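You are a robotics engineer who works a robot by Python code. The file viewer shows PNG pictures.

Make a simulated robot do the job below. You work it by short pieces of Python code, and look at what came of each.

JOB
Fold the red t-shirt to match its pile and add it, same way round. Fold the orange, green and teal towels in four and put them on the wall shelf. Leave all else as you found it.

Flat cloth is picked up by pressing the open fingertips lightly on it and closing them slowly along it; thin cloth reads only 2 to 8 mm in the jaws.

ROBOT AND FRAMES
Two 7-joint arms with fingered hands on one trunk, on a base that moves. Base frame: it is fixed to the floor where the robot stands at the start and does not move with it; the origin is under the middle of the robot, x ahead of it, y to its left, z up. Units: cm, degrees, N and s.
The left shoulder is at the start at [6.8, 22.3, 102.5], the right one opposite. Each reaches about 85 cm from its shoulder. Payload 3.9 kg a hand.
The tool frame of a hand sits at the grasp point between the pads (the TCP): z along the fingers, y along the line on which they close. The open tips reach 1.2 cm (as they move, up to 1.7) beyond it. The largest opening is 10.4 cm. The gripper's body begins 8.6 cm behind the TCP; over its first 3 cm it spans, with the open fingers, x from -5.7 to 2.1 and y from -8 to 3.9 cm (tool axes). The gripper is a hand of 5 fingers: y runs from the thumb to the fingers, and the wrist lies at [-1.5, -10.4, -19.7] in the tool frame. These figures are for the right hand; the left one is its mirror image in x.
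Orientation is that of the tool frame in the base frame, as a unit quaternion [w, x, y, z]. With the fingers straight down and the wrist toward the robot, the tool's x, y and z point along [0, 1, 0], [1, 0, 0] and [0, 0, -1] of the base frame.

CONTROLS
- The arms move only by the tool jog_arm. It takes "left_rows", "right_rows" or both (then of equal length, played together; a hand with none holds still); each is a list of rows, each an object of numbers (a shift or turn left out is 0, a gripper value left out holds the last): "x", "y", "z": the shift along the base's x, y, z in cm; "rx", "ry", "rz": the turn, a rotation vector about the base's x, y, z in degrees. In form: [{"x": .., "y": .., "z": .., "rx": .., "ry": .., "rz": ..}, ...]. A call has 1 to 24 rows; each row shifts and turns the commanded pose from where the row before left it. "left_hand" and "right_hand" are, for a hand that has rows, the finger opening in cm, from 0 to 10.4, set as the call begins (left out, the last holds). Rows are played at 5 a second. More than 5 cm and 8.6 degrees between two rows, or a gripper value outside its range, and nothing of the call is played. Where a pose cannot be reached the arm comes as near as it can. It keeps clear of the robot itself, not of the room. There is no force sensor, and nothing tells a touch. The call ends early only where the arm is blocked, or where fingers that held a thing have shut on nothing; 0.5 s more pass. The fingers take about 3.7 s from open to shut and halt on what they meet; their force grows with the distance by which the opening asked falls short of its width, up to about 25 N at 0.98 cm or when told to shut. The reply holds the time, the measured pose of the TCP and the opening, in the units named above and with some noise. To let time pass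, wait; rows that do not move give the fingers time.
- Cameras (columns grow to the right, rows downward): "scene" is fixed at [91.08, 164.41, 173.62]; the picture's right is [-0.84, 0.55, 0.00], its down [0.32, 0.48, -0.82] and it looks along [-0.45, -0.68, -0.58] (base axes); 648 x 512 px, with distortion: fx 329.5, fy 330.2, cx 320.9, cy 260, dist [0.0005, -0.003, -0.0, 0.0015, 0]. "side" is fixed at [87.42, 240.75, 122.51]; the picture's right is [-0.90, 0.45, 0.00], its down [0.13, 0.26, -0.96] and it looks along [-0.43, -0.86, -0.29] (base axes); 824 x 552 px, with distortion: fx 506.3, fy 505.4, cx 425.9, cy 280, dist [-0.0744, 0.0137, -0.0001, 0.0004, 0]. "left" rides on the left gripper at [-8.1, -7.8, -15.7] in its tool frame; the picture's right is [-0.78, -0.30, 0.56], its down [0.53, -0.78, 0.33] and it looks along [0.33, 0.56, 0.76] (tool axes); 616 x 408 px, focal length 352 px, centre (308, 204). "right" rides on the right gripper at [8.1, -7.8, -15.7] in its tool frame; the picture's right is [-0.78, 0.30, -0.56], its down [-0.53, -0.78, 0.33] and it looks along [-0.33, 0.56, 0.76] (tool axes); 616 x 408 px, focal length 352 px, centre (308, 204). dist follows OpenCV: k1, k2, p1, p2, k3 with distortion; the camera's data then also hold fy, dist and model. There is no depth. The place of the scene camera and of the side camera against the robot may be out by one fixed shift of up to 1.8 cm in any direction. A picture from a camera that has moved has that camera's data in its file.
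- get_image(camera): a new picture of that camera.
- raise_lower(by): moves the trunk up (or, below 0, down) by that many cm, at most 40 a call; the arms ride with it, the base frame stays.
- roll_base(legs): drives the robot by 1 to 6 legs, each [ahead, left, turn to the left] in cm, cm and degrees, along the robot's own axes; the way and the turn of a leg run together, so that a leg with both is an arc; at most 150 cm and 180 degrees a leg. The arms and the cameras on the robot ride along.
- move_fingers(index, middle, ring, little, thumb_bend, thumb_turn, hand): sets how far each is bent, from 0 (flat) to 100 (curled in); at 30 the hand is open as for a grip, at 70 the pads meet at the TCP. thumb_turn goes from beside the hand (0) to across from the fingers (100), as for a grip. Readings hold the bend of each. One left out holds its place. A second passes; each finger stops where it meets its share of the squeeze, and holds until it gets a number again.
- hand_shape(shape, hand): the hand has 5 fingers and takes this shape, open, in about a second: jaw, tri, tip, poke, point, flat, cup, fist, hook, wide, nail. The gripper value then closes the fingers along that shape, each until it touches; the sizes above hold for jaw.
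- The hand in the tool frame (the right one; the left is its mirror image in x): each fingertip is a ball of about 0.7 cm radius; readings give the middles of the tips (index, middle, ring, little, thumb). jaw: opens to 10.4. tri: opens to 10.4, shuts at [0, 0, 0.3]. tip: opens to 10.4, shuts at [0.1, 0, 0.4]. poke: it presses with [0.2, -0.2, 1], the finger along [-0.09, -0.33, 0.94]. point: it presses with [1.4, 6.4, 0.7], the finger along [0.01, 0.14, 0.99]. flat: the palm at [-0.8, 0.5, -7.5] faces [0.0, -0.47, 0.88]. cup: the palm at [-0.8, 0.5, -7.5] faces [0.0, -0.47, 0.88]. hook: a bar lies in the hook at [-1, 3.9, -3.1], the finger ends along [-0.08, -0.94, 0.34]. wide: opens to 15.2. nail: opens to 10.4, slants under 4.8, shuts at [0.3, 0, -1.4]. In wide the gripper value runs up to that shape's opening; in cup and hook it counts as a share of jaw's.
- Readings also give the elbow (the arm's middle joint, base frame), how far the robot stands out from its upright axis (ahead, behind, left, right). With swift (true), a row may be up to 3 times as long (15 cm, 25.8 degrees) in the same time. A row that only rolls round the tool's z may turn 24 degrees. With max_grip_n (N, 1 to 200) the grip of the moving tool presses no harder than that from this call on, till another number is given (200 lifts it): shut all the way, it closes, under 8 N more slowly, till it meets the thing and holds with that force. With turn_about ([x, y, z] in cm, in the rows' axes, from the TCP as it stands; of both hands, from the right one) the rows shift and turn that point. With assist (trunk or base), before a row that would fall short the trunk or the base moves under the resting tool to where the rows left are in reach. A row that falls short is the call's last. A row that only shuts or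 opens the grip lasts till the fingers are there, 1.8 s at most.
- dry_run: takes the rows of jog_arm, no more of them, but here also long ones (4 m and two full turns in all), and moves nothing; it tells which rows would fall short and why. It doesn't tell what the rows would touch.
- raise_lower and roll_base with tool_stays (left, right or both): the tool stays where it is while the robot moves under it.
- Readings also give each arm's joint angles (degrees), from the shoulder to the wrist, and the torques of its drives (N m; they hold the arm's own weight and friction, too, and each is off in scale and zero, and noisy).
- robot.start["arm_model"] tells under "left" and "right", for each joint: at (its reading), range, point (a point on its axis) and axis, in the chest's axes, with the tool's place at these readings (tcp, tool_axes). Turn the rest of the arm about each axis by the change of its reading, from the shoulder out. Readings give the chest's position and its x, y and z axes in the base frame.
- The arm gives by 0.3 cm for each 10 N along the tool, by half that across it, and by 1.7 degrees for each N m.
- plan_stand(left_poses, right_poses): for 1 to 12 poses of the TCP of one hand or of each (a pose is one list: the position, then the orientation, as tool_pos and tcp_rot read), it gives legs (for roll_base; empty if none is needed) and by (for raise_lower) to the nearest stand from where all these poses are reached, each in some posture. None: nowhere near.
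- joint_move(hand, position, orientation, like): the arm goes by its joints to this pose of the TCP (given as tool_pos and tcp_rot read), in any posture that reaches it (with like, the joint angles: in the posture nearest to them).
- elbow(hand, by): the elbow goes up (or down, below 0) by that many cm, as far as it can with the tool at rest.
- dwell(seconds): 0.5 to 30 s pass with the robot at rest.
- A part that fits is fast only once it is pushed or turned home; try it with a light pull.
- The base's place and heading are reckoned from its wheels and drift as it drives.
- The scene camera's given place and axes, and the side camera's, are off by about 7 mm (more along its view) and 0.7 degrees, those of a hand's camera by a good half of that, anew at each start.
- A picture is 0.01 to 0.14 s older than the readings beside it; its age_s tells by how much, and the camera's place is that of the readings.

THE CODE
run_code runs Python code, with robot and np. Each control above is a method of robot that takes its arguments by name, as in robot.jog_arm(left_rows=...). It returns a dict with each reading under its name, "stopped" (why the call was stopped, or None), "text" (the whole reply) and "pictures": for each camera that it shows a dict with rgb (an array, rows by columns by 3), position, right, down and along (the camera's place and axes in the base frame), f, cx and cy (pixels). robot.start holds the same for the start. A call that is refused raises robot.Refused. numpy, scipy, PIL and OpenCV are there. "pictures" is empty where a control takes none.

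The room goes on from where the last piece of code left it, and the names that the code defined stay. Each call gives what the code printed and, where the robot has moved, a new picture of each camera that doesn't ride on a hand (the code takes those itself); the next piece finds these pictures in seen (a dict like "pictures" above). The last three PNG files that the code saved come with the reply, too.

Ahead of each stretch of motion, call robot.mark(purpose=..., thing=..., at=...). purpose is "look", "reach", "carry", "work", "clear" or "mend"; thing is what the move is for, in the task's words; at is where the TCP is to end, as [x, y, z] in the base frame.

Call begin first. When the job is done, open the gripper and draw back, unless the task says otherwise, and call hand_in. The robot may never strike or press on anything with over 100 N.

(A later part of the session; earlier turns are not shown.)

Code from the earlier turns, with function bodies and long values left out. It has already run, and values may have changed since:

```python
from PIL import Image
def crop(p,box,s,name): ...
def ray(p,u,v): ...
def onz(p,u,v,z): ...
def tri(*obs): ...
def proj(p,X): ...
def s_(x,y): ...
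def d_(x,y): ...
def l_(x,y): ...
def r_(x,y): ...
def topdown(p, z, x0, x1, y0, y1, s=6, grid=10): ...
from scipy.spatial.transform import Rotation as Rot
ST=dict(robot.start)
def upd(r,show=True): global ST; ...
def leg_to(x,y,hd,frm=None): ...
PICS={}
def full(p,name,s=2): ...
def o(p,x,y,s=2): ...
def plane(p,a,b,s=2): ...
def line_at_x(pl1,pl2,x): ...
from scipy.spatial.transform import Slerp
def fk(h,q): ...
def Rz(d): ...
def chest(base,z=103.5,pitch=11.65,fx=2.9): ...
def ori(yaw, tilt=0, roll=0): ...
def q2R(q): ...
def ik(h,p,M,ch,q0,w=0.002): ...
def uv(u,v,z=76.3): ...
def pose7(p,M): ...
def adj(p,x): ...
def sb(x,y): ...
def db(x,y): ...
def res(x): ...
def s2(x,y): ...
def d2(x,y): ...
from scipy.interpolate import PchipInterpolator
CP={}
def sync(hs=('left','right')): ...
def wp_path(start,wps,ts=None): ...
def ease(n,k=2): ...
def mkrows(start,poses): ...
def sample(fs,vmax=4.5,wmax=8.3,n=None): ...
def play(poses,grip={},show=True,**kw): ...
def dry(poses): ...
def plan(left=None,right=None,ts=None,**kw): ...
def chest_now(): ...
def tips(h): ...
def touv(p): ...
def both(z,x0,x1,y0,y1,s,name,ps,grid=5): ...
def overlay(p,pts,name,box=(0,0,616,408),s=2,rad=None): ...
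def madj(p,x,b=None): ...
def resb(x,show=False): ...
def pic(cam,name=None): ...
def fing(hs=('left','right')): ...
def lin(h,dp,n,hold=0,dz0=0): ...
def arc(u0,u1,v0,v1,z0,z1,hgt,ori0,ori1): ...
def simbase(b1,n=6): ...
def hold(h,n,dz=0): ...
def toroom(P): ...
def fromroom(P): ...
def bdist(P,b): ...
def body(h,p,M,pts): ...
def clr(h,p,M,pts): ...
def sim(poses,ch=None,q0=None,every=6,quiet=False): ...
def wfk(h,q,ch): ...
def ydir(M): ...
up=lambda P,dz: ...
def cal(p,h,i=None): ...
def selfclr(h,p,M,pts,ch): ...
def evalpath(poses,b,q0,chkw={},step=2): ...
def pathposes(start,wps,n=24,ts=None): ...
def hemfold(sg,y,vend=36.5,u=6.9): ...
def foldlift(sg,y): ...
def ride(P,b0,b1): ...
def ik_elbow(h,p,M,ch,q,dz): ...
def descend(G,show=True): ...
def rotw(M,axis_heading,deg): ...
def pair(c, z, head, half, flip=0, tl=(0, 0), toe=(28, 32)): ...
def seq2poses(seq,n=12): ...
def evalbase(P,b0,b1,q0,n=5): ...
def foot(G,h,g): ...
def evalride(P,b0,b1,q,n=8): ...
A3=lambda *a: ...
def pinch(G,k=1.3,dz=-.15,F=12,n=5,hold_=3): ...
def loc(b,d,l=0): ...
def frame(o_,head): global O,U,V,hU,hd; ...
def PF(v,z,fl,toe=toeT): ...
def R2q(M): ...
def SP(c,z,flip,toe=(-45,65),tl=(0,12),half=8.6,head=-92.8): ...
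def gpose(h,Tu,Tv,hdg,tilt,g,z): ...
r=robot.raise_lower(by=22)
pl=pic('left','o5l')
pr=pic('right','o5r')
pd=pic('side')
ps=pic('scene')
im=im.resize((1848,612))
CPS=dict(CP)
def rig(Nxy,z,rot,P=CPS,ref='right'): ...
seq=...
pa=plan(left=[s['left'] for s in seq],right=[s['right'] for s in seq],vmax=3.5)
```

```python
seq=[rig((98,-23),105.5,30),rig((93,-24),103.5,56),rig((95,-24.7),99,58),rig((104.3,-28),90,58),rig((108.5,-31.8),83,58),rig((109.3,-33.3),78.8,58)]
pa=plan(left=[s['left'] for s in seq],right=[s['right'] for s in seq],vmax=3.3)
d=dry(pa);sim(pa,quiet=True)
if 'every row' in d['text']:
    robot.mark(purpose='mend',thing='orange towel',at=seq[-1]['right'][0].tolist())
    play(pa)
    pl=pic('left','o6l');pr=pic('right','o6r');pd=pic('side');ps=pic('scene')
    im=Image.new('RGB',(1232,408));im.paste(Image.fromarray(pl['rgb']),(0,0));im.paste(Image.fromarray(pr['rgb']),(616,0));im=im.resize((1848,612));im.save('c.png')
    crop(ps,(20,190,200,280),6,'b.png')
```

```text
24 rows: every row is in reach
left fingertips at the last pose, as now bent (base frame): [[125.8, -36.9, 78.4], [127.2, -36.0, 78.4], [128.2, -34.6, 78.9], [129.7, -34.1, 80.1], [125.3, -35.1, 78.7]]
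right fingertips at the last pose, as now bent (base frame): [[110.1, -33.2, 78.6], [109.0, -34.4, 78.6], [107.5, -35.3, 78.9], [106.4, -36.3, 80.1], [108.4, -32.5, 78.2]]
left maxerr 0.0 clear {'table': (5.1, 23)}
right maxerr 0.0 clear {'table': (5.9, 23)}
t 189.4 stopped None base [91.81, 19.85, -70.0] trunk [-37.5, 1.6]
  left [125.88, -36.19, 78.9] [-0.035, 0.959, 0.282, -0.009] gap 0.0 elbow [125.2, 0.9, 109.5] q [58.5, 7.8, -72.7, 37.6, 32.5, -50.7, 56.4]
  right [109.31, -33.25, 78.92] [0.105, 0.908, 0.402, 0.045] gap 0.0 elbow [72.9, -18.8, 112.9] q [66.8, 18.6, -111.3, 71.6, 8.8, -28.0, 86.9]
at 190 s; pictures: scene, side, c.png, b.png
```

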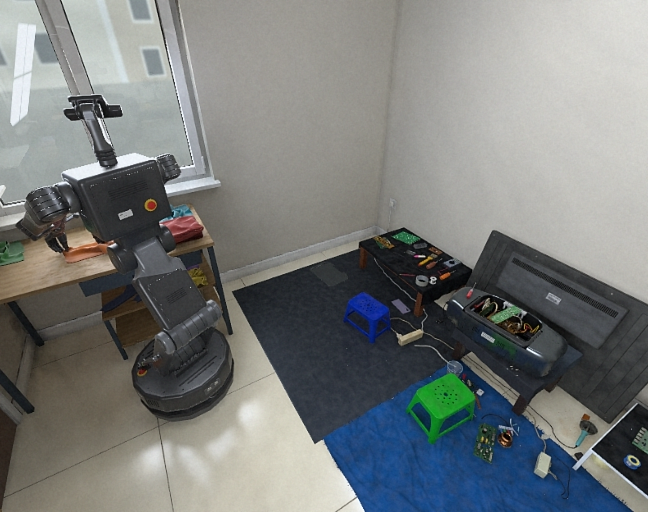

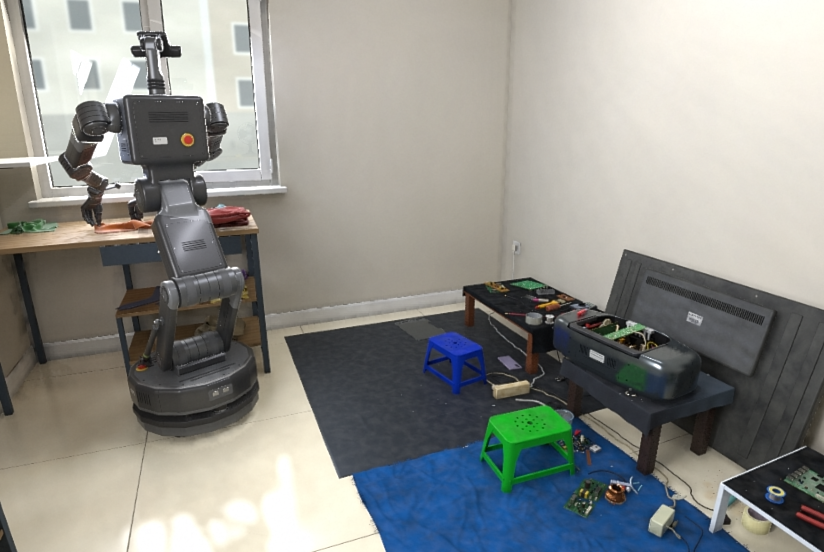

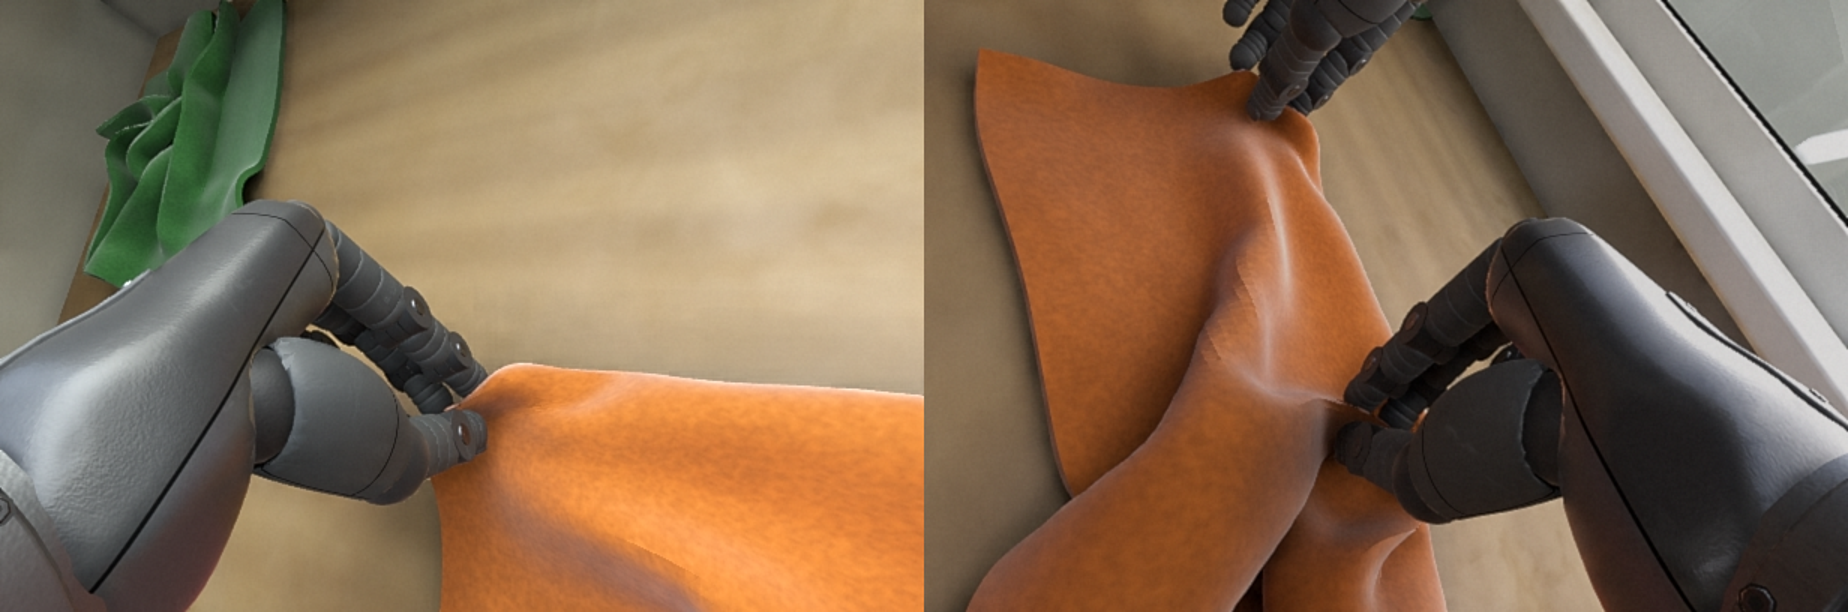

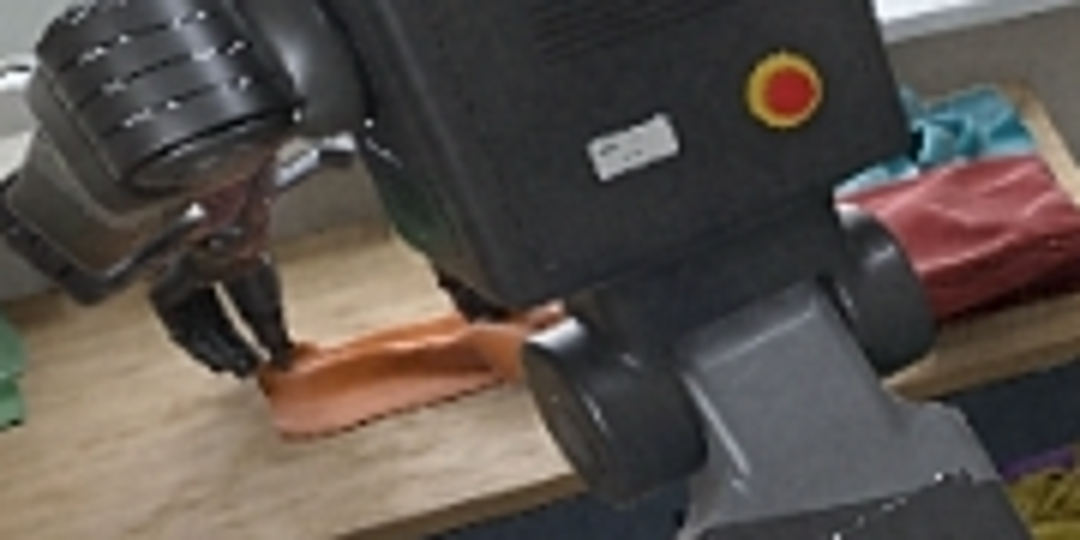

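```python
W={'left':[up(CP['left'],4),(A3(126,-27,97),ori(-85,6)),(A3(125.5,-24,104),ori(-100,8))],
   'right':[up(CP['right'],4),(A3(98,-29,97),ori(-45,8)),(A3(92,-26,104),ori(-48,8))]}
pa=plan(**W)
pa={h:hold(h,3)+pa[h] for h in pa}
d=dry(pa);sim(pa,quiet=True)
if 'every row' in d['text']:
    robot.mark(purpose='mend',thing='orange towel',at=W['right'][-1][0].tolist())
    play(pa,grip={'left':3.2,'right':3.2})
    pl=pic('left','o7l');pr=pic('right','o7r')
    im=Image.new('RGB',(1232,408));im.paste(Image.fromarray(pl['rgb']),(0,0));im.paste(Image.fromarray(pr['rgb']),(616,0));im=im.resize((1848,612));im.save('c.png')
    both(76.5,75,140,-55,-5,12,'a.png',[pl,pr])
```

```text
14 rows: every row is in reach
left fingertips at the last pose, as now bent (base frame): [[125.0, -24.4, 103.7], [126.6, -24.8, 103.7], [128.3, -24.5, 104.0], [129.8, -24.7, 105.3], [126.1, -22.9, 103.7]]
right fingertips at the last pose, as now bent (base frame): [[92.7, -26.0, 103.7], [91.5, -26.9, 103.8], [90.0, -27.7, 104.1], [88.8, -28.8, 105.3], [91.3, -25.0, 103.5]]
left maxerr 0.0 clear {'table': (5.1, 2)}
right maxerr 0.0 clear {'table': (5.9, 2)}
t 193.7 stopped None base [91.81, 19.85, -70.0] trunk [-37.5, 1.6]
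  left [125.51, -23.94, 104.1] [0.067, 0.994, -0.088, -0.002] gap 3.36 elbow [143.2, 15.4, 119.0] q [69.2, 51.5, -69.6, 106.1, 60.0, -55.8, 26.1]
  right [92.0, -25.99, 104.08] [0.065, 0.931, 0.358, 0.024] gap 3.12 elbow [53.3, -15.7, 131.6] q [108.7, 55.6, -120.2, 129.4, 43.7, -49.0, 72.6]
at 194 s; pictures: scene, side, c.png, a.png
```

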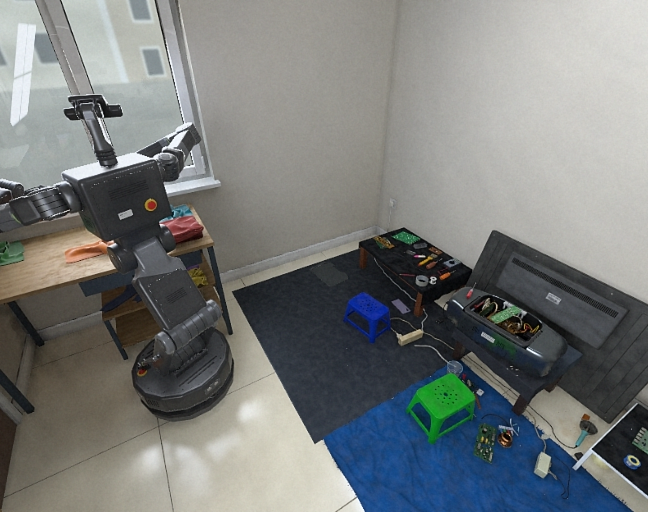

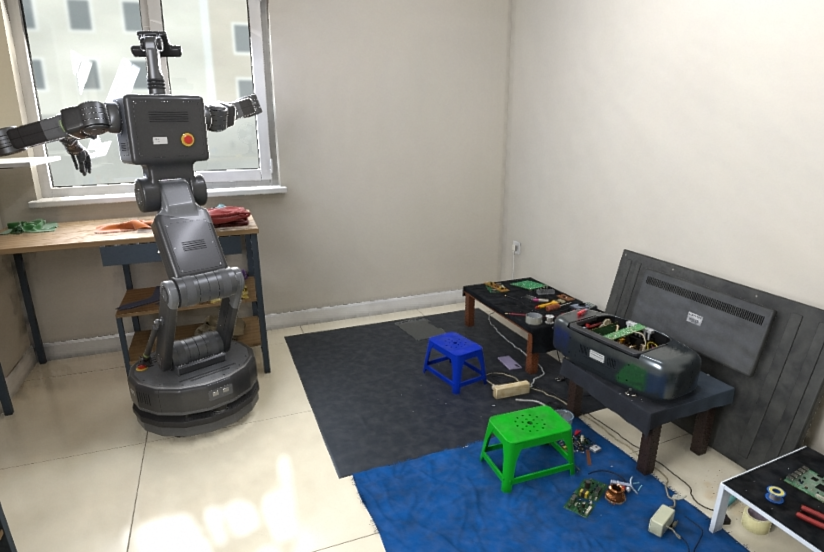

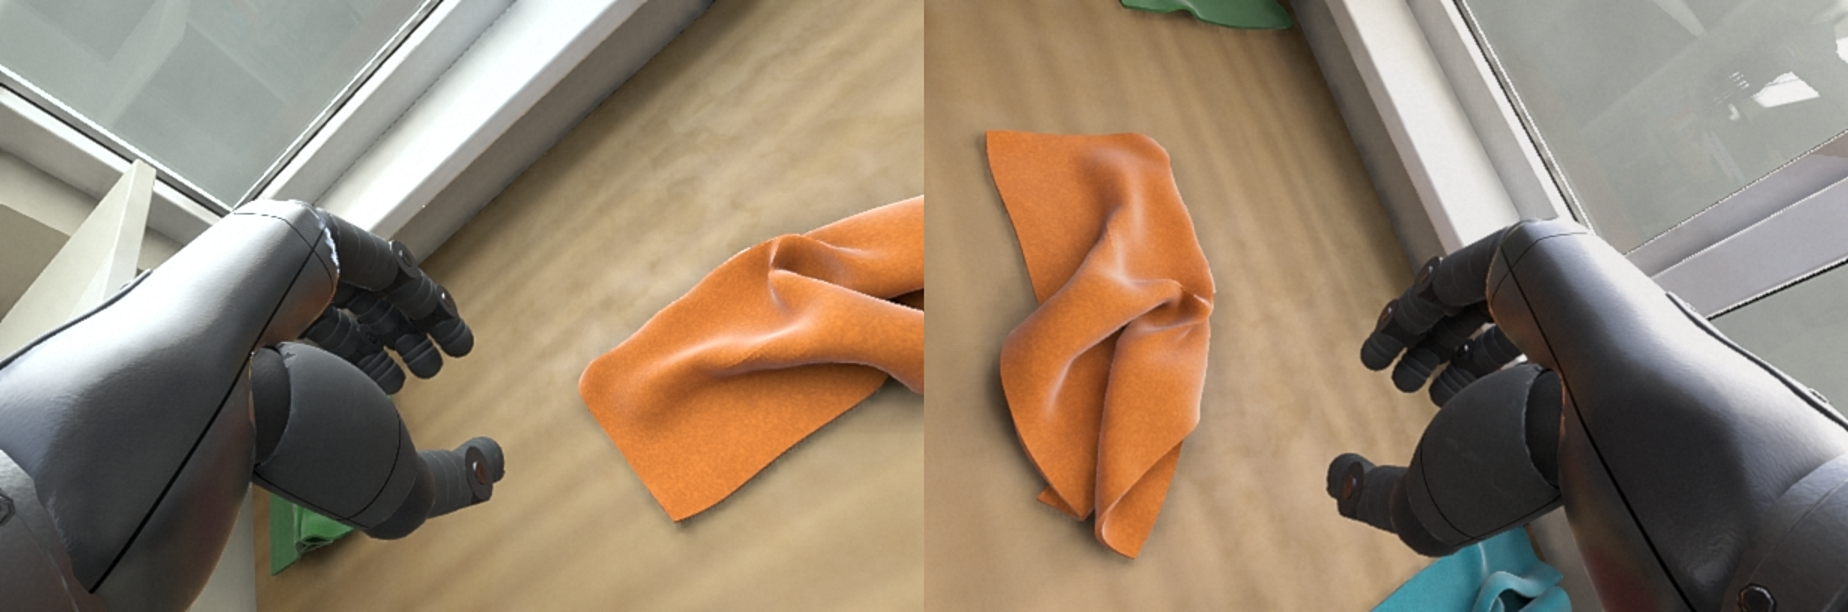

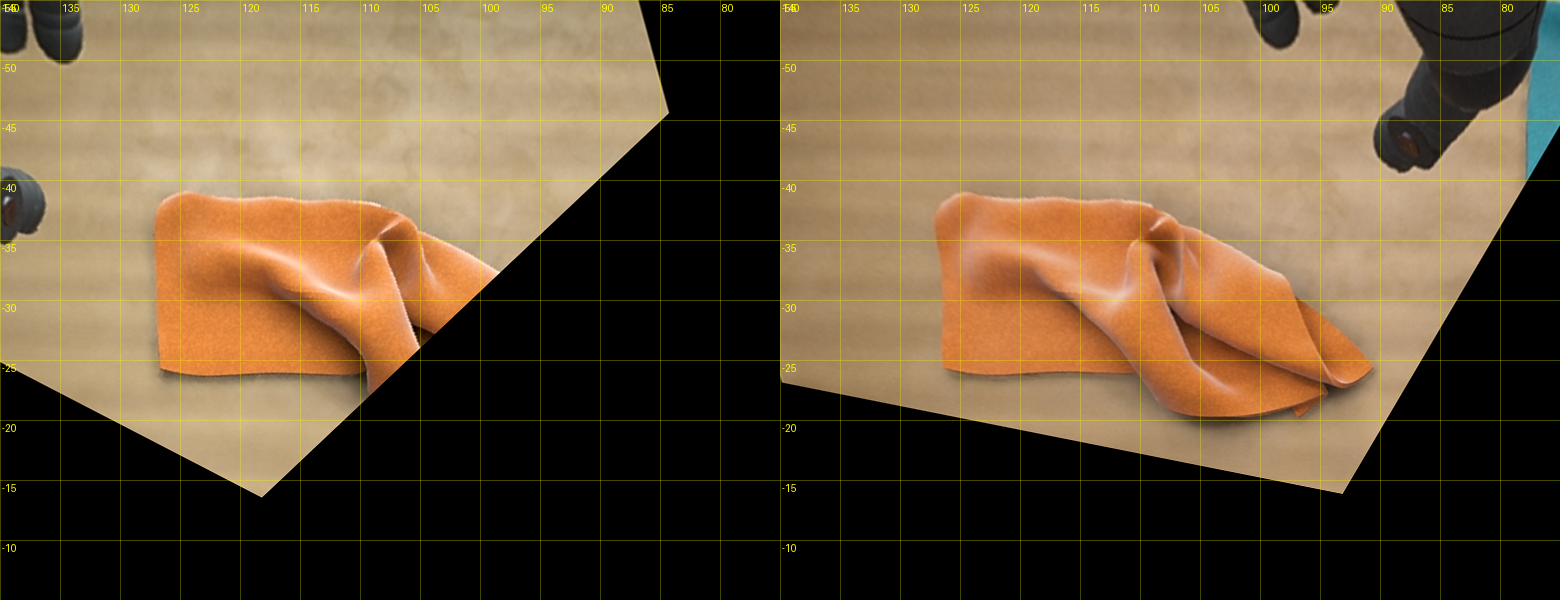

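```python
crop(pr,(40,220,200,390),6,'a.png')
HI=dict(z=126.1,pitch=0.2,fx=-2.65);LO=dict(z=103.6,pitch=11.4,fx=2.95)
def simtrunk(dz,k0,k1,b=None):
    b=b or ST['robot x, y, heading']
    for h in ('left','right'):
        q=np.array(ST[h+'_joint angles']);mn={}
        for t in np.linspace(0,1,9):
            ch=chest(b,**{k:k0[k]+(k1[k]-k0[k])*t for k in k0});p,M=up(CP[h],dz*t)
            q,e,pts=ik(h,p,M,ch,q,0.01)
            for k,d in clr(h,p,M,pts).items(): mn[k]=min(mn.get(k,99),d)
        print(h,round(e,1),q.round(0),pts[3].round(0),{k:round(v,1) for k,v in mn.items() if v<9})
simtrunk(-21,HI,LO)
print('shelf far-front corner', onz(*o(pl,137,160,1.5),109.8))
```

```text
left 0.0 [ 77.  57. -63. 119.  59. -62.  32.] [146.  13.  95.] {'shelf': 6.7}
right 0.0 [ 120.   62. -115.  141.   45.  -57.   73.] [ 53. -19. 107.] {'pile': 6.9}
shelf far-front corner [140.34709535 -60.94288029 109.8       ]
at 194 s; pictures: a.png
```

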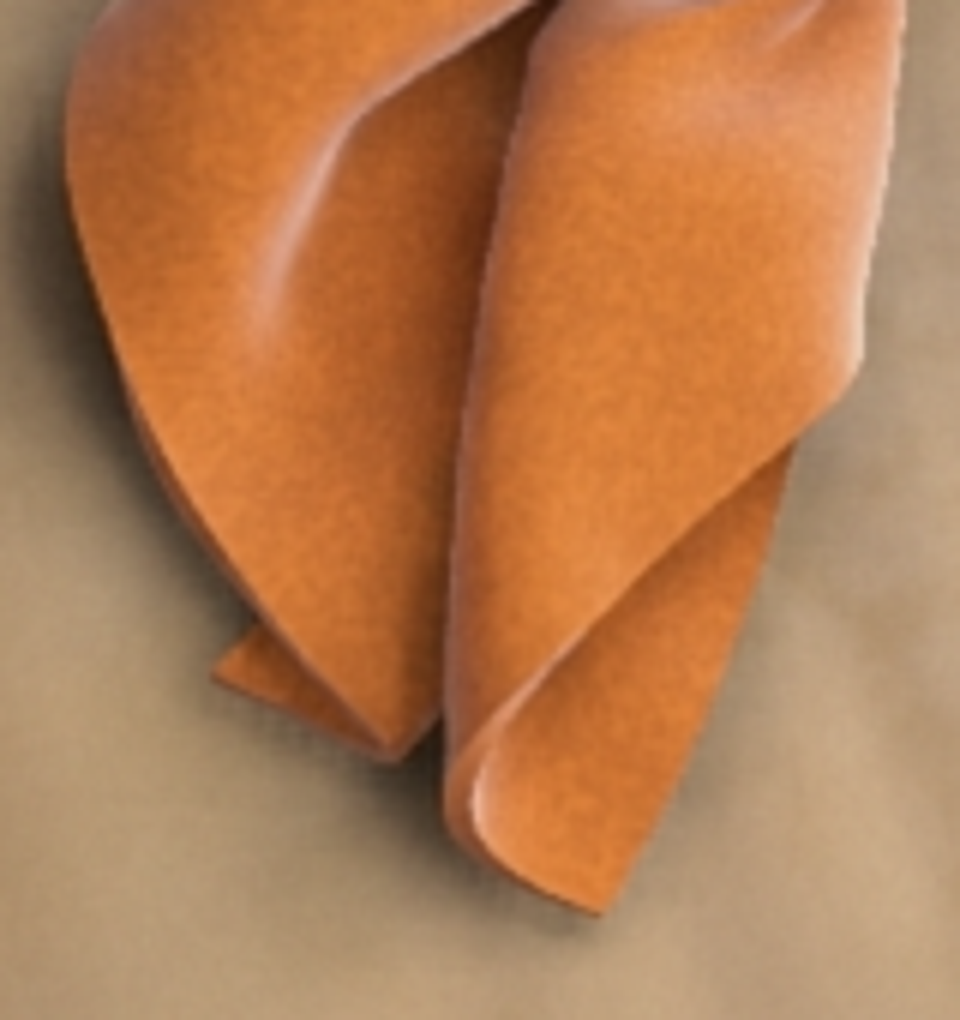

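```python
def gw(T,hdg,tilt,g,z,roll=0):
    M=ori(hdg,tilt,roll);p=np.r_[T,0]+ydir(M)*(g/2+.7);p[2]=z;return (p,M)
G={'left':gw((125.2,-23.3),-112,6,2.9,77.05),'right':gw((96.0,-19.0),-75,6,2.6,77.1,roll=-10)}
print({h:foot(G[h],h,2.8).round(1).tolist() for h in G})
def LP(y,z,tilt,xc=108.5,half=17.5,head=-90,toe=(20,20)): return pair((xc,y),z,head,half,-tilt,(0,0),toe)
seq=[dict(CP),{h:up(G[h],5) for h in G},G,LP(-26,92,10,half=16),LP(-28,106,15),LP(-27.5,101,15),LP(-35,95,20),LP(-42,89,25),LP(-36,85,35),LP(-29,78.6,40)]
poses=seq2poses(seq,40)
sim(poses,every=4)
```

```text
{'left': [[123.0, -27.0, 76.9], [124.6, -27.7, 76.9], [126.2, -28.3, 77.3], [125.2, -23.4, 76.5]], 'right': [[97.6, -22.9, 76.8], [96.0, -23.3, 77.1], [94.4, -23.6, 77.8], [95.9, -19.0, 76.6]]}
Traceback (most recent call last):
  File "code83", line 8, in <module>
    poses=seq2poses(seq,40)
  File "code40", line 11, in seq2poses
    def seq2poses(seq,n=12): return {h:pathposes(seq[0][h],[s_[h] for s_ in seq[1:]],n) for h in ('left','right')}
                                       ~~~~~~~~~^^^^^^^^^^^^^^^^^^^^^^^^^^^^^^^^^^^^^^^
  File "code32", line 3, in pathposes
    f=wp_path(start,wps,ts);return [f(t) for t in np.linspace(0,1,n)]
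                                    ~^^^
  File "code13", line 15, in <lambda>
    return lambda s:(fp(min(max(s,0),1)),fr(min(max(s,0),1)).as_matrix())
                                         ~~^^^^^^^^^^^^^^^^^
ValueError: Interpolation times must be within the range [0.0, 0.9999999999999997], both inclusive.
at 194 s; pictures: none, as the robot has not moved
```

```python
def wp_path(start,wps,ts=None):
    W=[start]+list(wps)
    P=np.array([w[0] for w in W],float);Rs=Rot.from_matrix([w[1] for w in W])
    if ts is None:
        d=[max(np.linalg.norm(P[i+1]-P[i])/4.5,np.degrees((Rs[i+1]*Rs[i].inv()).magnitude())/8,1e-3) for i in range(len(W)-1)]
        ts=np.r_[0,np.cumsum(d)]/np.sum(d)
    else: ts=np.r_[0,ts]
    ts=np.array(ts,float);ts[-1]=1.0
    fp=PchipInterpolator(ts,P);fr=Slerp(ts,Rs)
    return lambda s:(fp(min(max(s,0),1)),fr(min(max(s,0),1)).as_matrix())
poses=seq2poses(seq,40)
sim(poses,every=4)
```

```text
l 0 [126. -24. 104.] q [ 69.  51. -70. 106.  60. -56.  26.] err 0.0 elb [143.  15. 119.] wr [129. -11. 122.]
  l 4 [125. -25.  94.] q [ 61.  48. -74.  97.  58. -44.  18.] err 0.0 elb [142.  15. 115.] wr [130. -13. 112.]
  l 8 [124. -25.  84.] q [ 55.  42. -79.  84.  63. -32.   3.] err 0.0 elb [140.  13. 111.] wr [130. -14. 103.]
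  l 12 [124. -25.  78.] q [ 51.  37. -81.  74.  66. -24.  -5.] err 0.0 elb [138.  13. 109.] wr [130. -14.  96.]
  l 16 [124. -26.  89.] q [ 56.  45. -75.  91.  56. -36.  10.] err 0.0 elb [141.  14. 113.] wr [130. -13. 107.]
  l 20 [125. -27. 101.] q [ 66.  48. -70.  98.  63. -46.  10.] err 0.0 elb [142.  14. 117.] wr [130. -14. 119.]
  l 24 [126. -28. 103.] q [ 67.  49. -69.  99.  63. -45.   9.] err 0.0 elb [143.  14. 118.] wr [131. -14. 120.]
  l 28 [126. -34.  96.] q [ 62.  39. -72.  81.  60. -31.   2.] err 0.0 elb [139.  10. 114.] wr [131. -19. 111.]
  l 32 [126. -42.  89.] q [ 59.  21. -68.  49.  84. -19. -34.] err 0.0 elb [132.   4. 111.] wr [131. -25. 103.]
  l 36 [126. -34.  84.] q [ 36.  28. -52.  65.  96.  -7. -64.] err 0.1 elb [133.  14. 103.] wr [131. -15.  94.]
  l 39 [126. -29.  79.] q [  17.   19.  -24.   66.  110.  -19. -103.] err 0.0 elb [126.  19.  97.] wr [131.  -9.  88.]
left maxerr 0.1 clear {'shelf': (5.2, 28), 'table': (3.4, 39)}
  r 0 [ 92. -26. 104.] q [ 109.   56. -120.  129.   44.  -49.   73.] err 0.0 elb [ 53. -16. 131.] wr [ 82. -17. 122.]
  r 4 [ 95. -23.  94.] q [  91.   39. -119.  128.   25.  -72.   98.] err 0.0 elb [ 62. -20. 125.] wr [ 89. -12. 113.]
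  r 8 [ 96. -21.  85.] q [  76.   24. -121.  114.   21.  -85.  111.] err 0.0 elb [ 70. -21. 117.] wr [ 94.  -9. 103.]
  r 12 [ 96. -21.  78.] q [  68.   21. -124.  103.   15.  -81.  115.] err 0.0 elb [ 72. -19. 113.] wr [94. -9. 96.]
  r 16 [ 93. -25.  88.] q [  82.   35. -122.  119.   17.  -76.  109.] err 0.0 elb [ 64. -21. 121.] wr [ 89. -12. 106.]
  r 20 [ 92. -27. 100.] q [  98.   45. -118.  130.   29.  -76.  100.] err 0.0 elb [ 59. -19. 128.] wr [ 87. -14. 117.]
  r 24 [ 91. -28. 104.] q [ 103.   47. -116.  132.   32.  -77.   97.] err 0.0 elb [ 58. -18. 130.] wr [ 86. -14. 121.]
  r 28 [ 91. -33.  96.] q [  92.   45. -122.  119.   16.  -69.  101.] err 0.0 elb [ 59. -19. 126.] wr [ 86. -18. 112.]
  r 32 [ 91. -42.  90.] q [  83.   39. -122.   96.    4.  -57.  106.] err 0.0 elb [ 62. -20. 122.] wr [ 86. -25. 104.]
  r 36 [ 91. -35.  84.] q [  69.   34. -125.   99.  -18.  -79.  117.] err 0.0 elb [ 64. -19. 115.] wr [ 86. -15.  94.]
  r 39 [ 91. -29.  79.] q [  58.   29. -128.   95.  -26.  -89.  121.] err 0.0 elb [ 66. -17. 109.] wr [86. -9. 88.]
right maxerr 0.0 clear {'table': (3.4, 39), 'pile': (0.3, 39)}
at 194 s; pictures: none, as the robot has not moved
```

```python
pa=plan(left=[up(G['left'],5)],right=[(A3(94.5,-22.5,92),ori(-65,7,-5)),up(G['right'],5.5)])
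d=dry(pa);sim(pa,quiet=True)
def show2(G=None,g=None,name='c.png',tag=None):
    global pl,pr
    pl=pic('left',tag and tag+'l');pr=pic('right',tag and tag+'r')
    im=Image.new('RGB',(1848,612))
    for i,(h,p) in enumerate((('left',pl),('right',pr))):
        im.paste(overlay(p,foot(G[h],h,g[h]),None,s=1.5,rad=.7) if G and h in G else Image.fromarray(p['rgb']).resize((924,612),Image.BICUBIC),(924*i,0))
    im.save(name)
if 'every row' in d['text']:
    robot.mark(purpose='mend',thing='orange towel',at=G['right'][0].tolist())
    gg={'left':2.9,'right':2.6}
    play(pa,grip=gg)
    show2(G,gg,tag='o8')
    both(76.5,85,135,-45,-10,16,'a.png',[pl,pr])
```

```text
8 rows: every row is in reach
left fingertips at the last pose, as now bent (base frame): [[123.0, -27.2, 82.0], [124.6, -27.8, 82.0], [126.1, -28.5, 82.4], [127.5, -29.1, 83.8], [125.3, -23.0, 81.6]]
right fingertips at the last pose, as now bent (base frame): [[97.7, -23.0, 82.4], [96.0, -23.4, 82.7], [94.5, -23.8, 83.3], [93.4, -24.2, 84.9], [95.9, -18.5, 82.2]]
left maxerr 0.0 clear {'shelf': (6.5, 5)}
right maxerr 0.0 clear {}
t 195.7 stopped None base [91.81, 19.85, -70.0] trunk [-37.5, 1.6]
  left [124.47, -25.21, 82.14] [0.052, 0.98, -0.192, -0.009] gap 2.92 elbow [139.1, 13.0, 111.2] q [54.6, 40.5, -81.1, 79.9, 66.5, -28.2, -1.5]
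  right [96.54, -20.84, 82.72] [0.062, 0.987, 0.125, -0.083] gap 2.44 elbow [71.7, -20.1, 116.3] q [73.5, 21.1, -121.5, 109.5, 21.5, -87.1, 113.2]
at 196 s; pictures: scene, side, c.png, a.png
```

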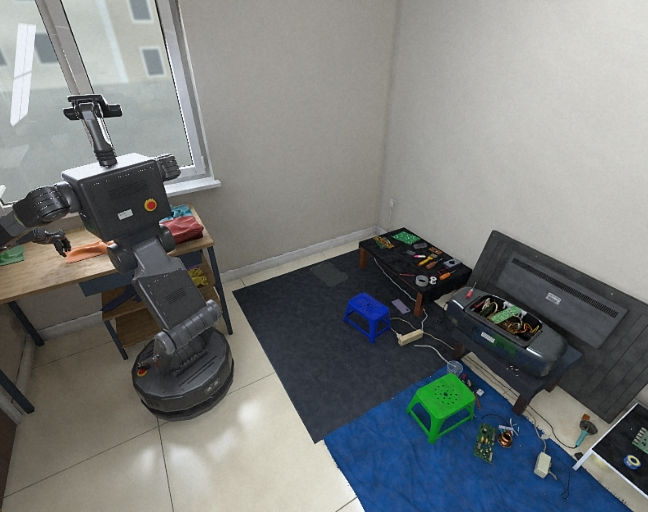

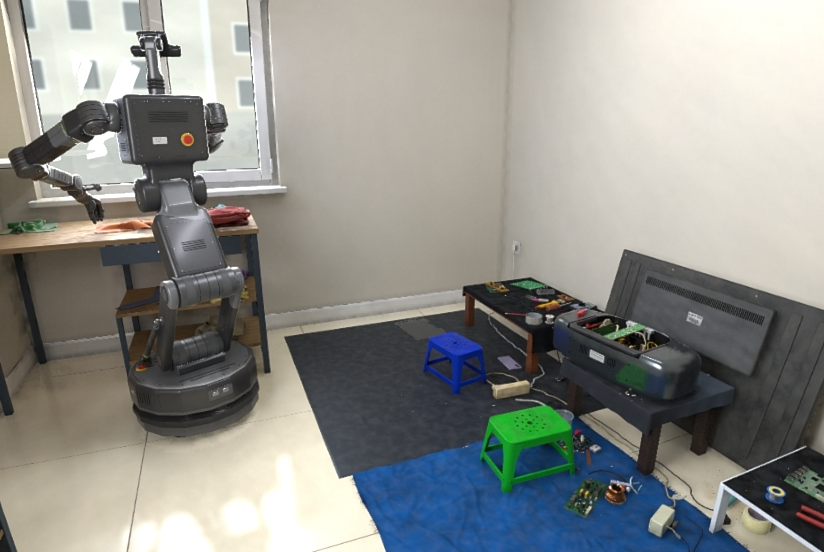

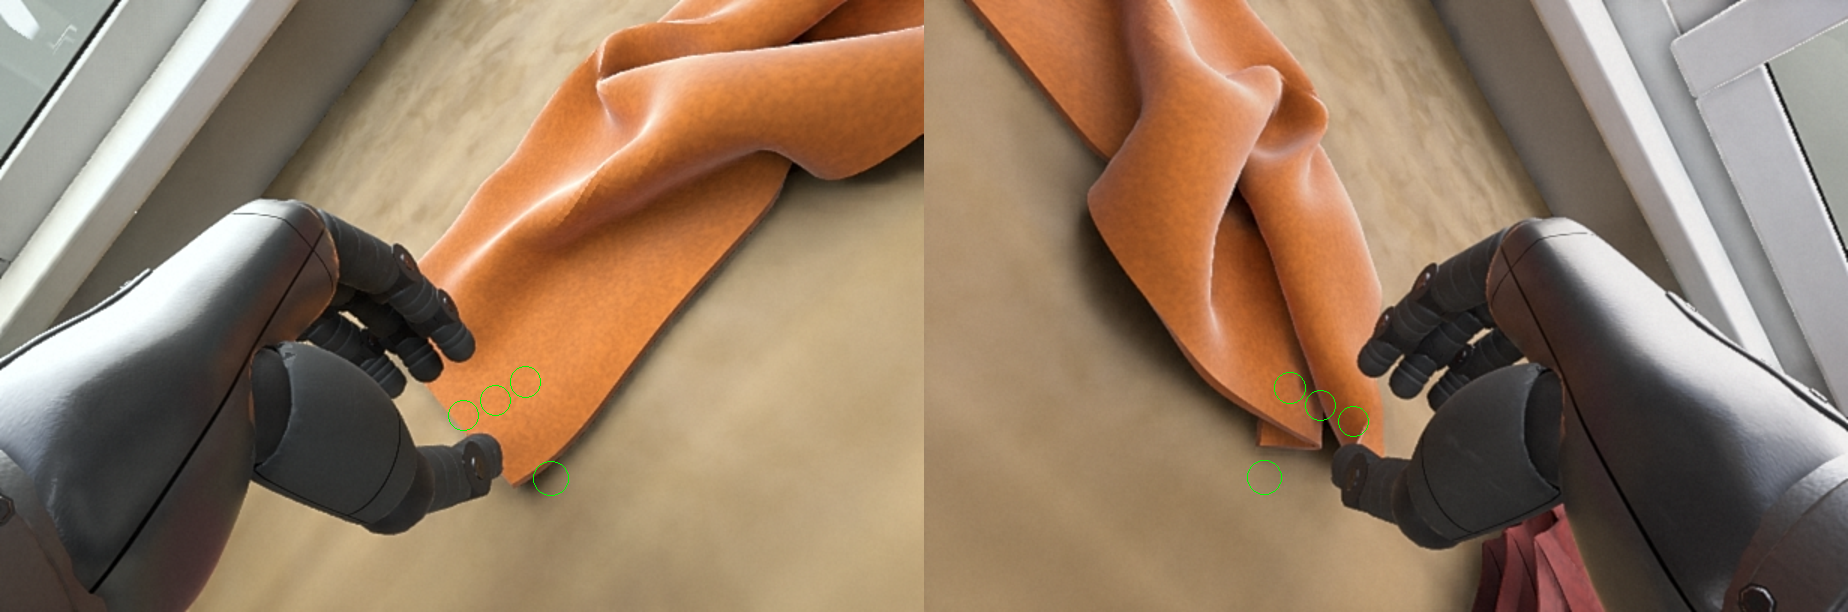

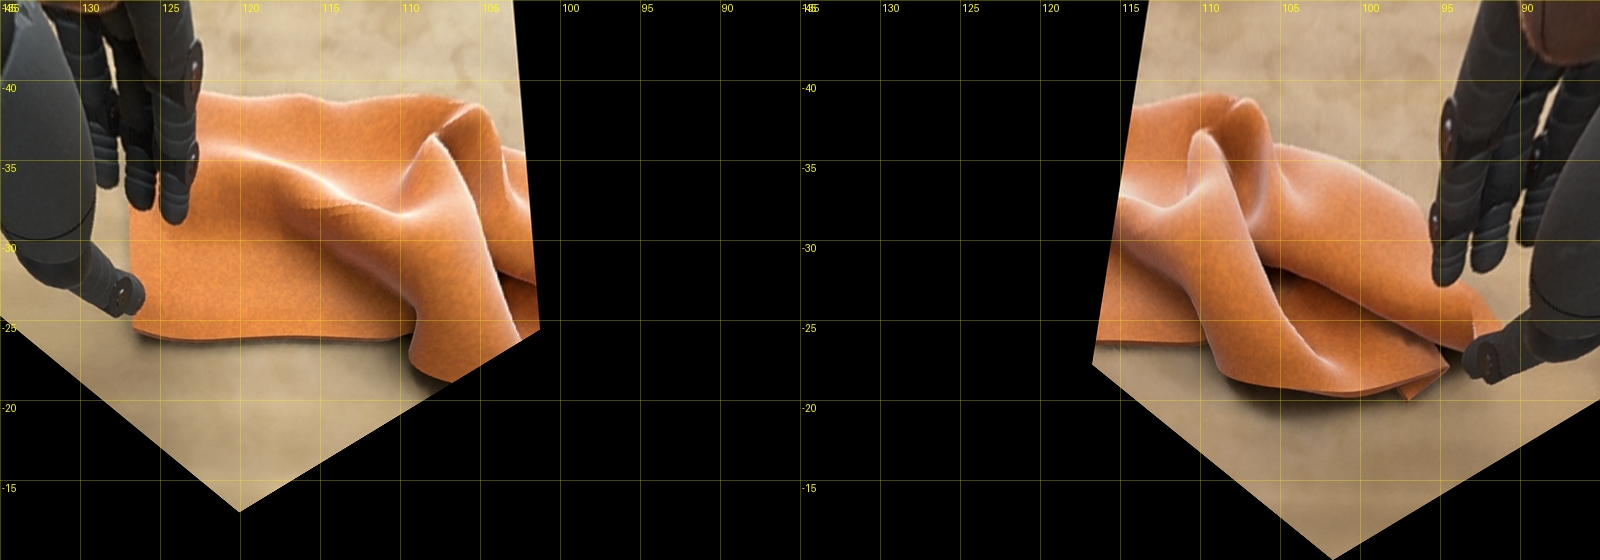

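```python
G={'left':gw((125.4,-22.8),-112,6,2.9,77.05),'right':gw((96.4,-18.85),-75,6,2.6,77.1,roll=-10)}
descend(G,show=False)
pinch(G,k={'left':1.3,'right':1.1},dz=-.15,F=12)
pa=plan(left=[(CP['left'][0]+A3(0,-.5,7),CP['left'][1])],right=[(CP['right'][0]+A3(-1.5,-1.5,7),ori(-75,8,-4))],n=5)
play(pa)
show2(tag='o9')
```

```text
left cmd [124.11 -26.    76.9 ] meas [124.08, -25.93, 77.39] gap 0.0 [[-0.67, 0.19, 0.42], [1.13, -0.06, 0.31], [2.65, 0.02, 0.03], [4.34, 0.12, -1.22], [0.12, -0.49, 0.21]] [71.0, 72.0, 72.0, 72.0, 70.0, 100.0] [12.4, 0.86, 3.09, 0.65, -0.01, 0.15, 0.31]
right cmd [ 97.2  -21.84  76.95] meas [97.28, -21.79, 77.52] gap 0.0 [[0.57, 0.87, 0.45], [-1.06, 0.21, 0.32], [-2.78, 0.01, -0.01], [-4.18, 0.08, -1.15], [-0.36, -0.54, 0.2]] [68.0, 71.0, 72.0, 72.0, 70.0, 100.0] [9.44, -0.1, 3.6, 1.4, 0.11, 0.65, 0.01]
t 201.1 stopped None base [91.81, 19.84, -70.0] trunk [-37.5, 1.6]
  left [124.18, -26.46, 84.01] [0.052, 0.98, -0.191, -0.009] gap 0.0 elbow [138.9, 12.3, 111.7] q [56.1, 39.6, -79.5, 80.0, 66.9, -31.1, -1.3]
  right [95.75, -23.26, 84.06] [0.071, 0.989, 0.125, -0.029] gap 0.0 elbow [68.2, -20.4, 117.8] q [75.8, 27.6, -121.8, 112.1, 16.9, -80.4, 115.2]
at 201 s; pictures: scene, side, c.png
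```

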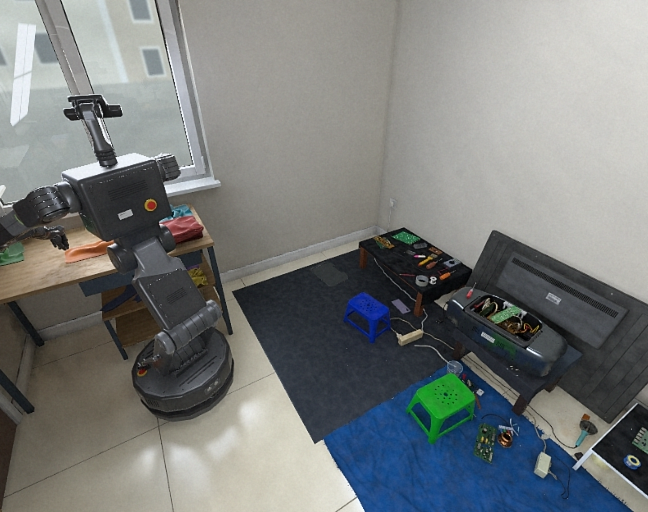

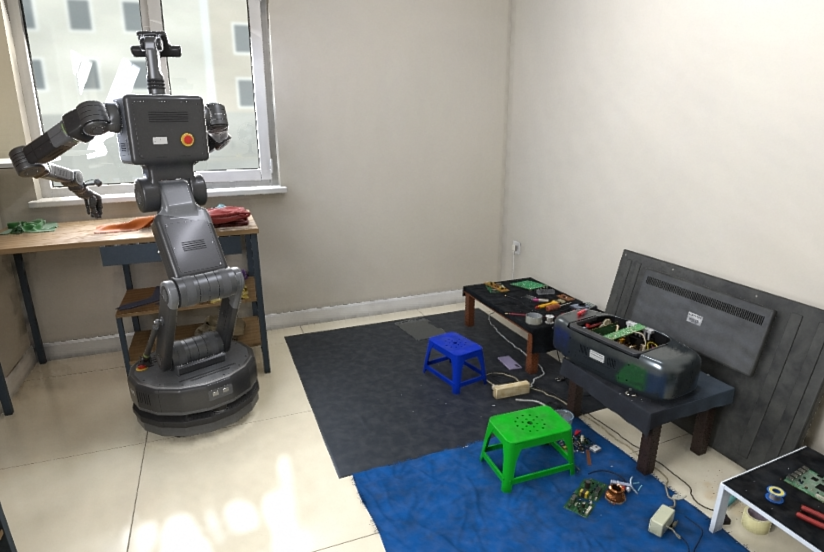

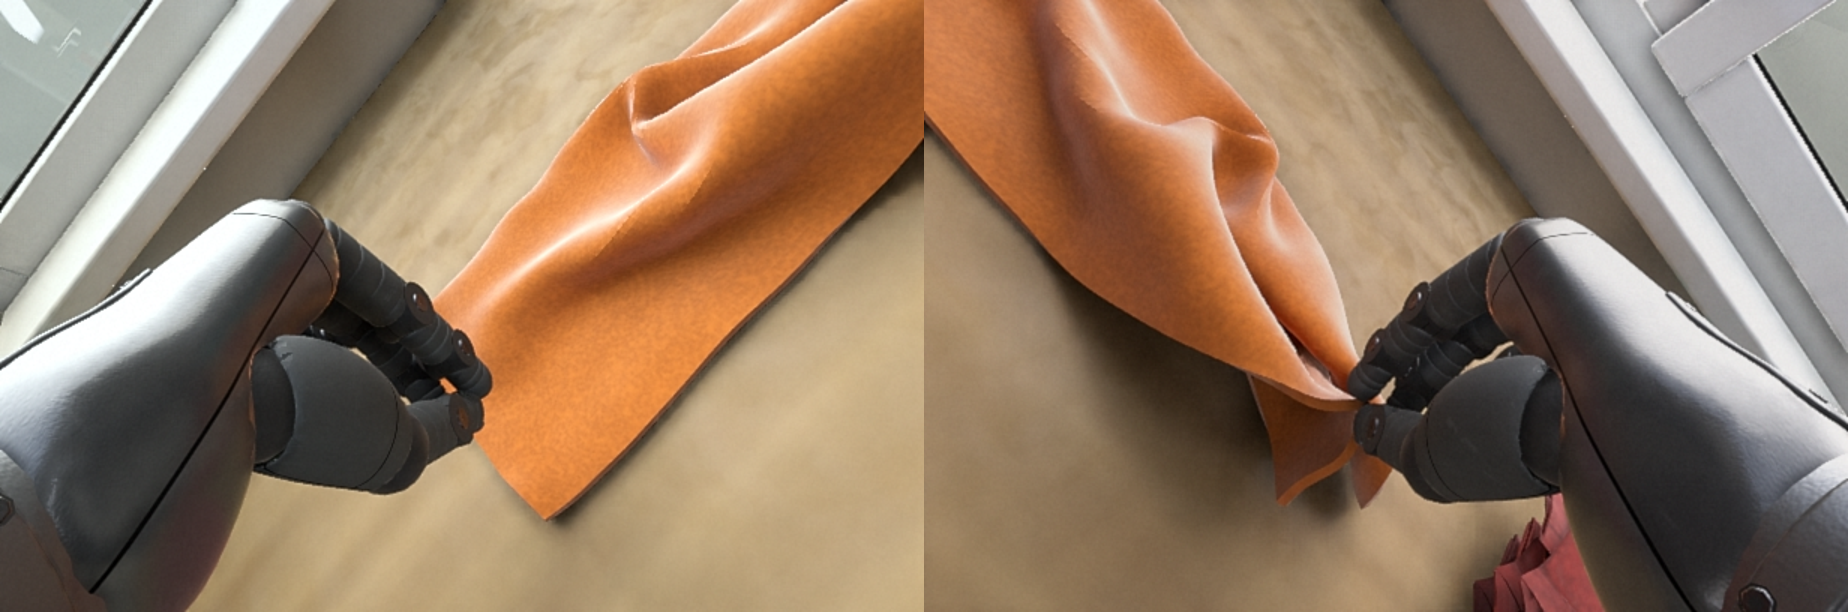

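```python
print(onz(*o(pl,548,519,1.5),76.7), onz(*o(PICS['o8l'],513,486,1.5),76.7))
print(tri(o(pl,548,519,1.5),o(PICS['o8l'],513,486,1.5),o(PICS['o7l'],676,521,1.5)))
both(76.6,110,135,-40,-15,26,'a.png',[PICS['o8l'],pl])
crop(pr,(190,210,340,360),6,'b.png')
print(ST['right_fingertips'],ST['right_bend'])
```

```text
[126.59235025 -24.33761069  76.7       ] [126.59609576 -24.33447819  76.7       ]
(array([126.4, -24. ,  77.3]), [0.03, 0.04, 0.03])
[[0.59, 0.97, 0.37], [-1.09, 0.29, 0.38], [-2.8, -0.13, -0.02], [-4.18, 0.08, -1.15], [-0.25, -0.41, 0.12]] [68.0, 71.0, 72.0, 72.0, 70.0, 100.0]
at 201 s; pictures: a.png, b.png
```

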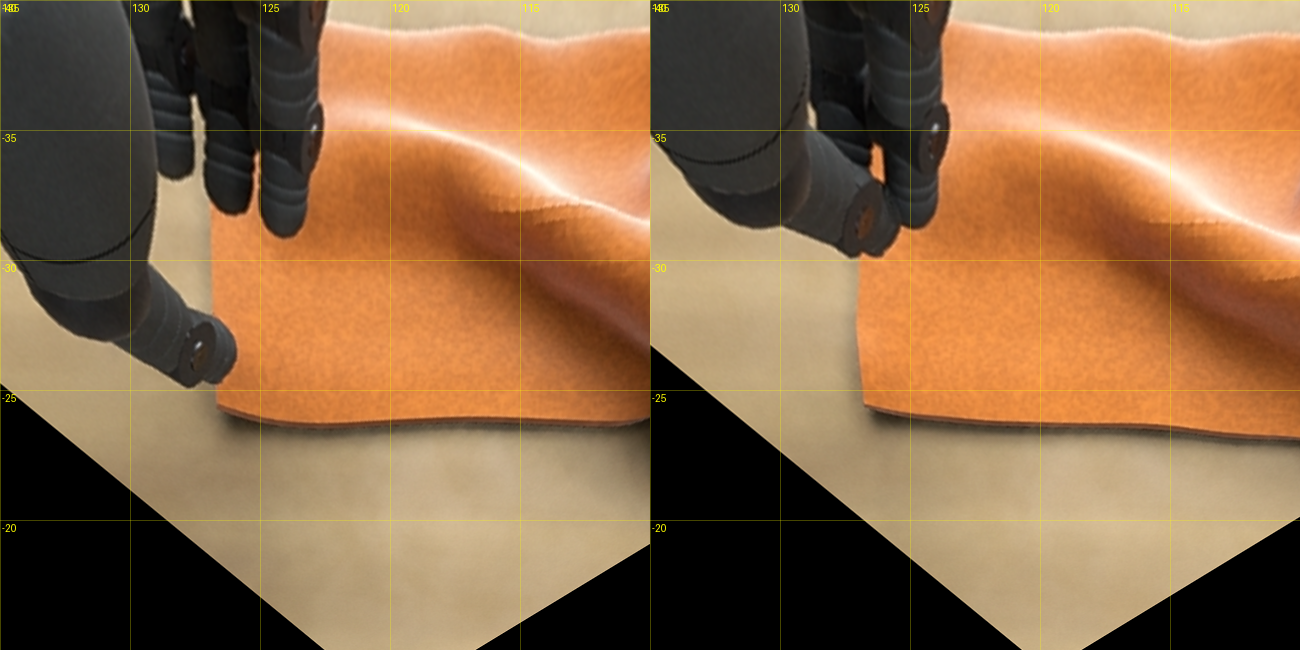

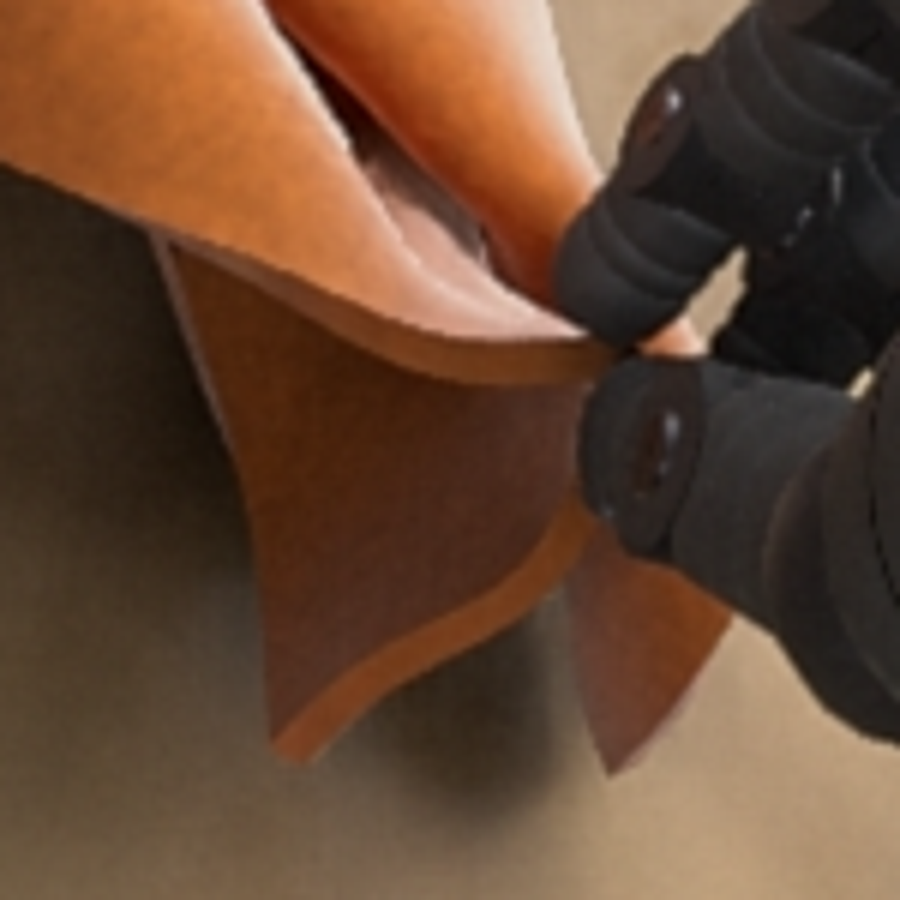

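```python
GL=gw((125.5,-23.5),-112,3,3.6,77.0)
Mr=ori(-75,8,0)
pr_=pathposes(CP['right'],[(A3(92,-18.5,83.3),Mr),(A3(91.8,-17.5,80.6),Mr),(A3(95.5,-17.5,79.0),Mr),(A3(98.5,-17.7,78.3),Mr)],12)[1:]
pl_=pathposes(CP['left'],[up(GL,4.5)],12)[1:]
pa={'left':pl_,'right':pr_}
d=dry(pa);sim(pa,quiet=True)
if 'every row' in d['text']:
    robot.mark(purpose='mend',thing='orange towel',at=[98.5,-17.7,78.3])
    play(pa,grip={'left':3.6},show=False)
    pa={'right':hold('right',4)+pathposes(CP['right'],[(A3(98.3,-17.5,81),Mr),(A3(95,-17.5,83.5),ori(-68,5))],6)[1:]}
    play(pa,grip={'right':3.6})
    show2({'left':GL},{'left':3.6},tag='o10')
    both(76.5,83,133,-42,-7,16,'a.png',[pl,pr])
```

```text
11 rows: every row is in reach
left fingertips at the last pose, as now bent (base frame): [[123.9, -25.9, 81.2], [125.5, -26.4, 81.3], [127.0, -27.1, 81.6], [128.4, -27.9, 82.8], [124.9, -25.4, 81.4]]
right fingertips at the last pose, as now bent (base frame): [[99.4, -18.5, 78.1], [97.6, -18.2, 78.0], [95.8, -18.2, 78.4], [94.5, -18.6, 79.6], [98.3, -17.3, 78.1]]
left maxerr 0.0 clear {'shelf': (6.3, 0)}
right maxerr 0.0 clear {'table': (5.2, 10), 'pile': (4.7, 5)}
t 207.4 stopped None base [91.8, 19.85, -70.0] trunk [-37.5, 1.6]
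  left [124.64, -25.78, 81.58] [0.026, 0.981, -0.192, -0.002] gap 3.36 elbow [138.4, 11.7, 111.4] q [56.2, 38.1, -82.1, 76.7, 68.1, -31.2, -2.7]
  right [95.03, -17.39, 83.58] [0.04, 0.981, 0.189, 0.005] gap 3.48 elbow [65.1, -19.3, 115.7] q [70.7, 32.6, -120.5, 120.8, 10.0, -78.6, 112.3]
at 207 s; pictures: scene, side, c.png, a.png
```

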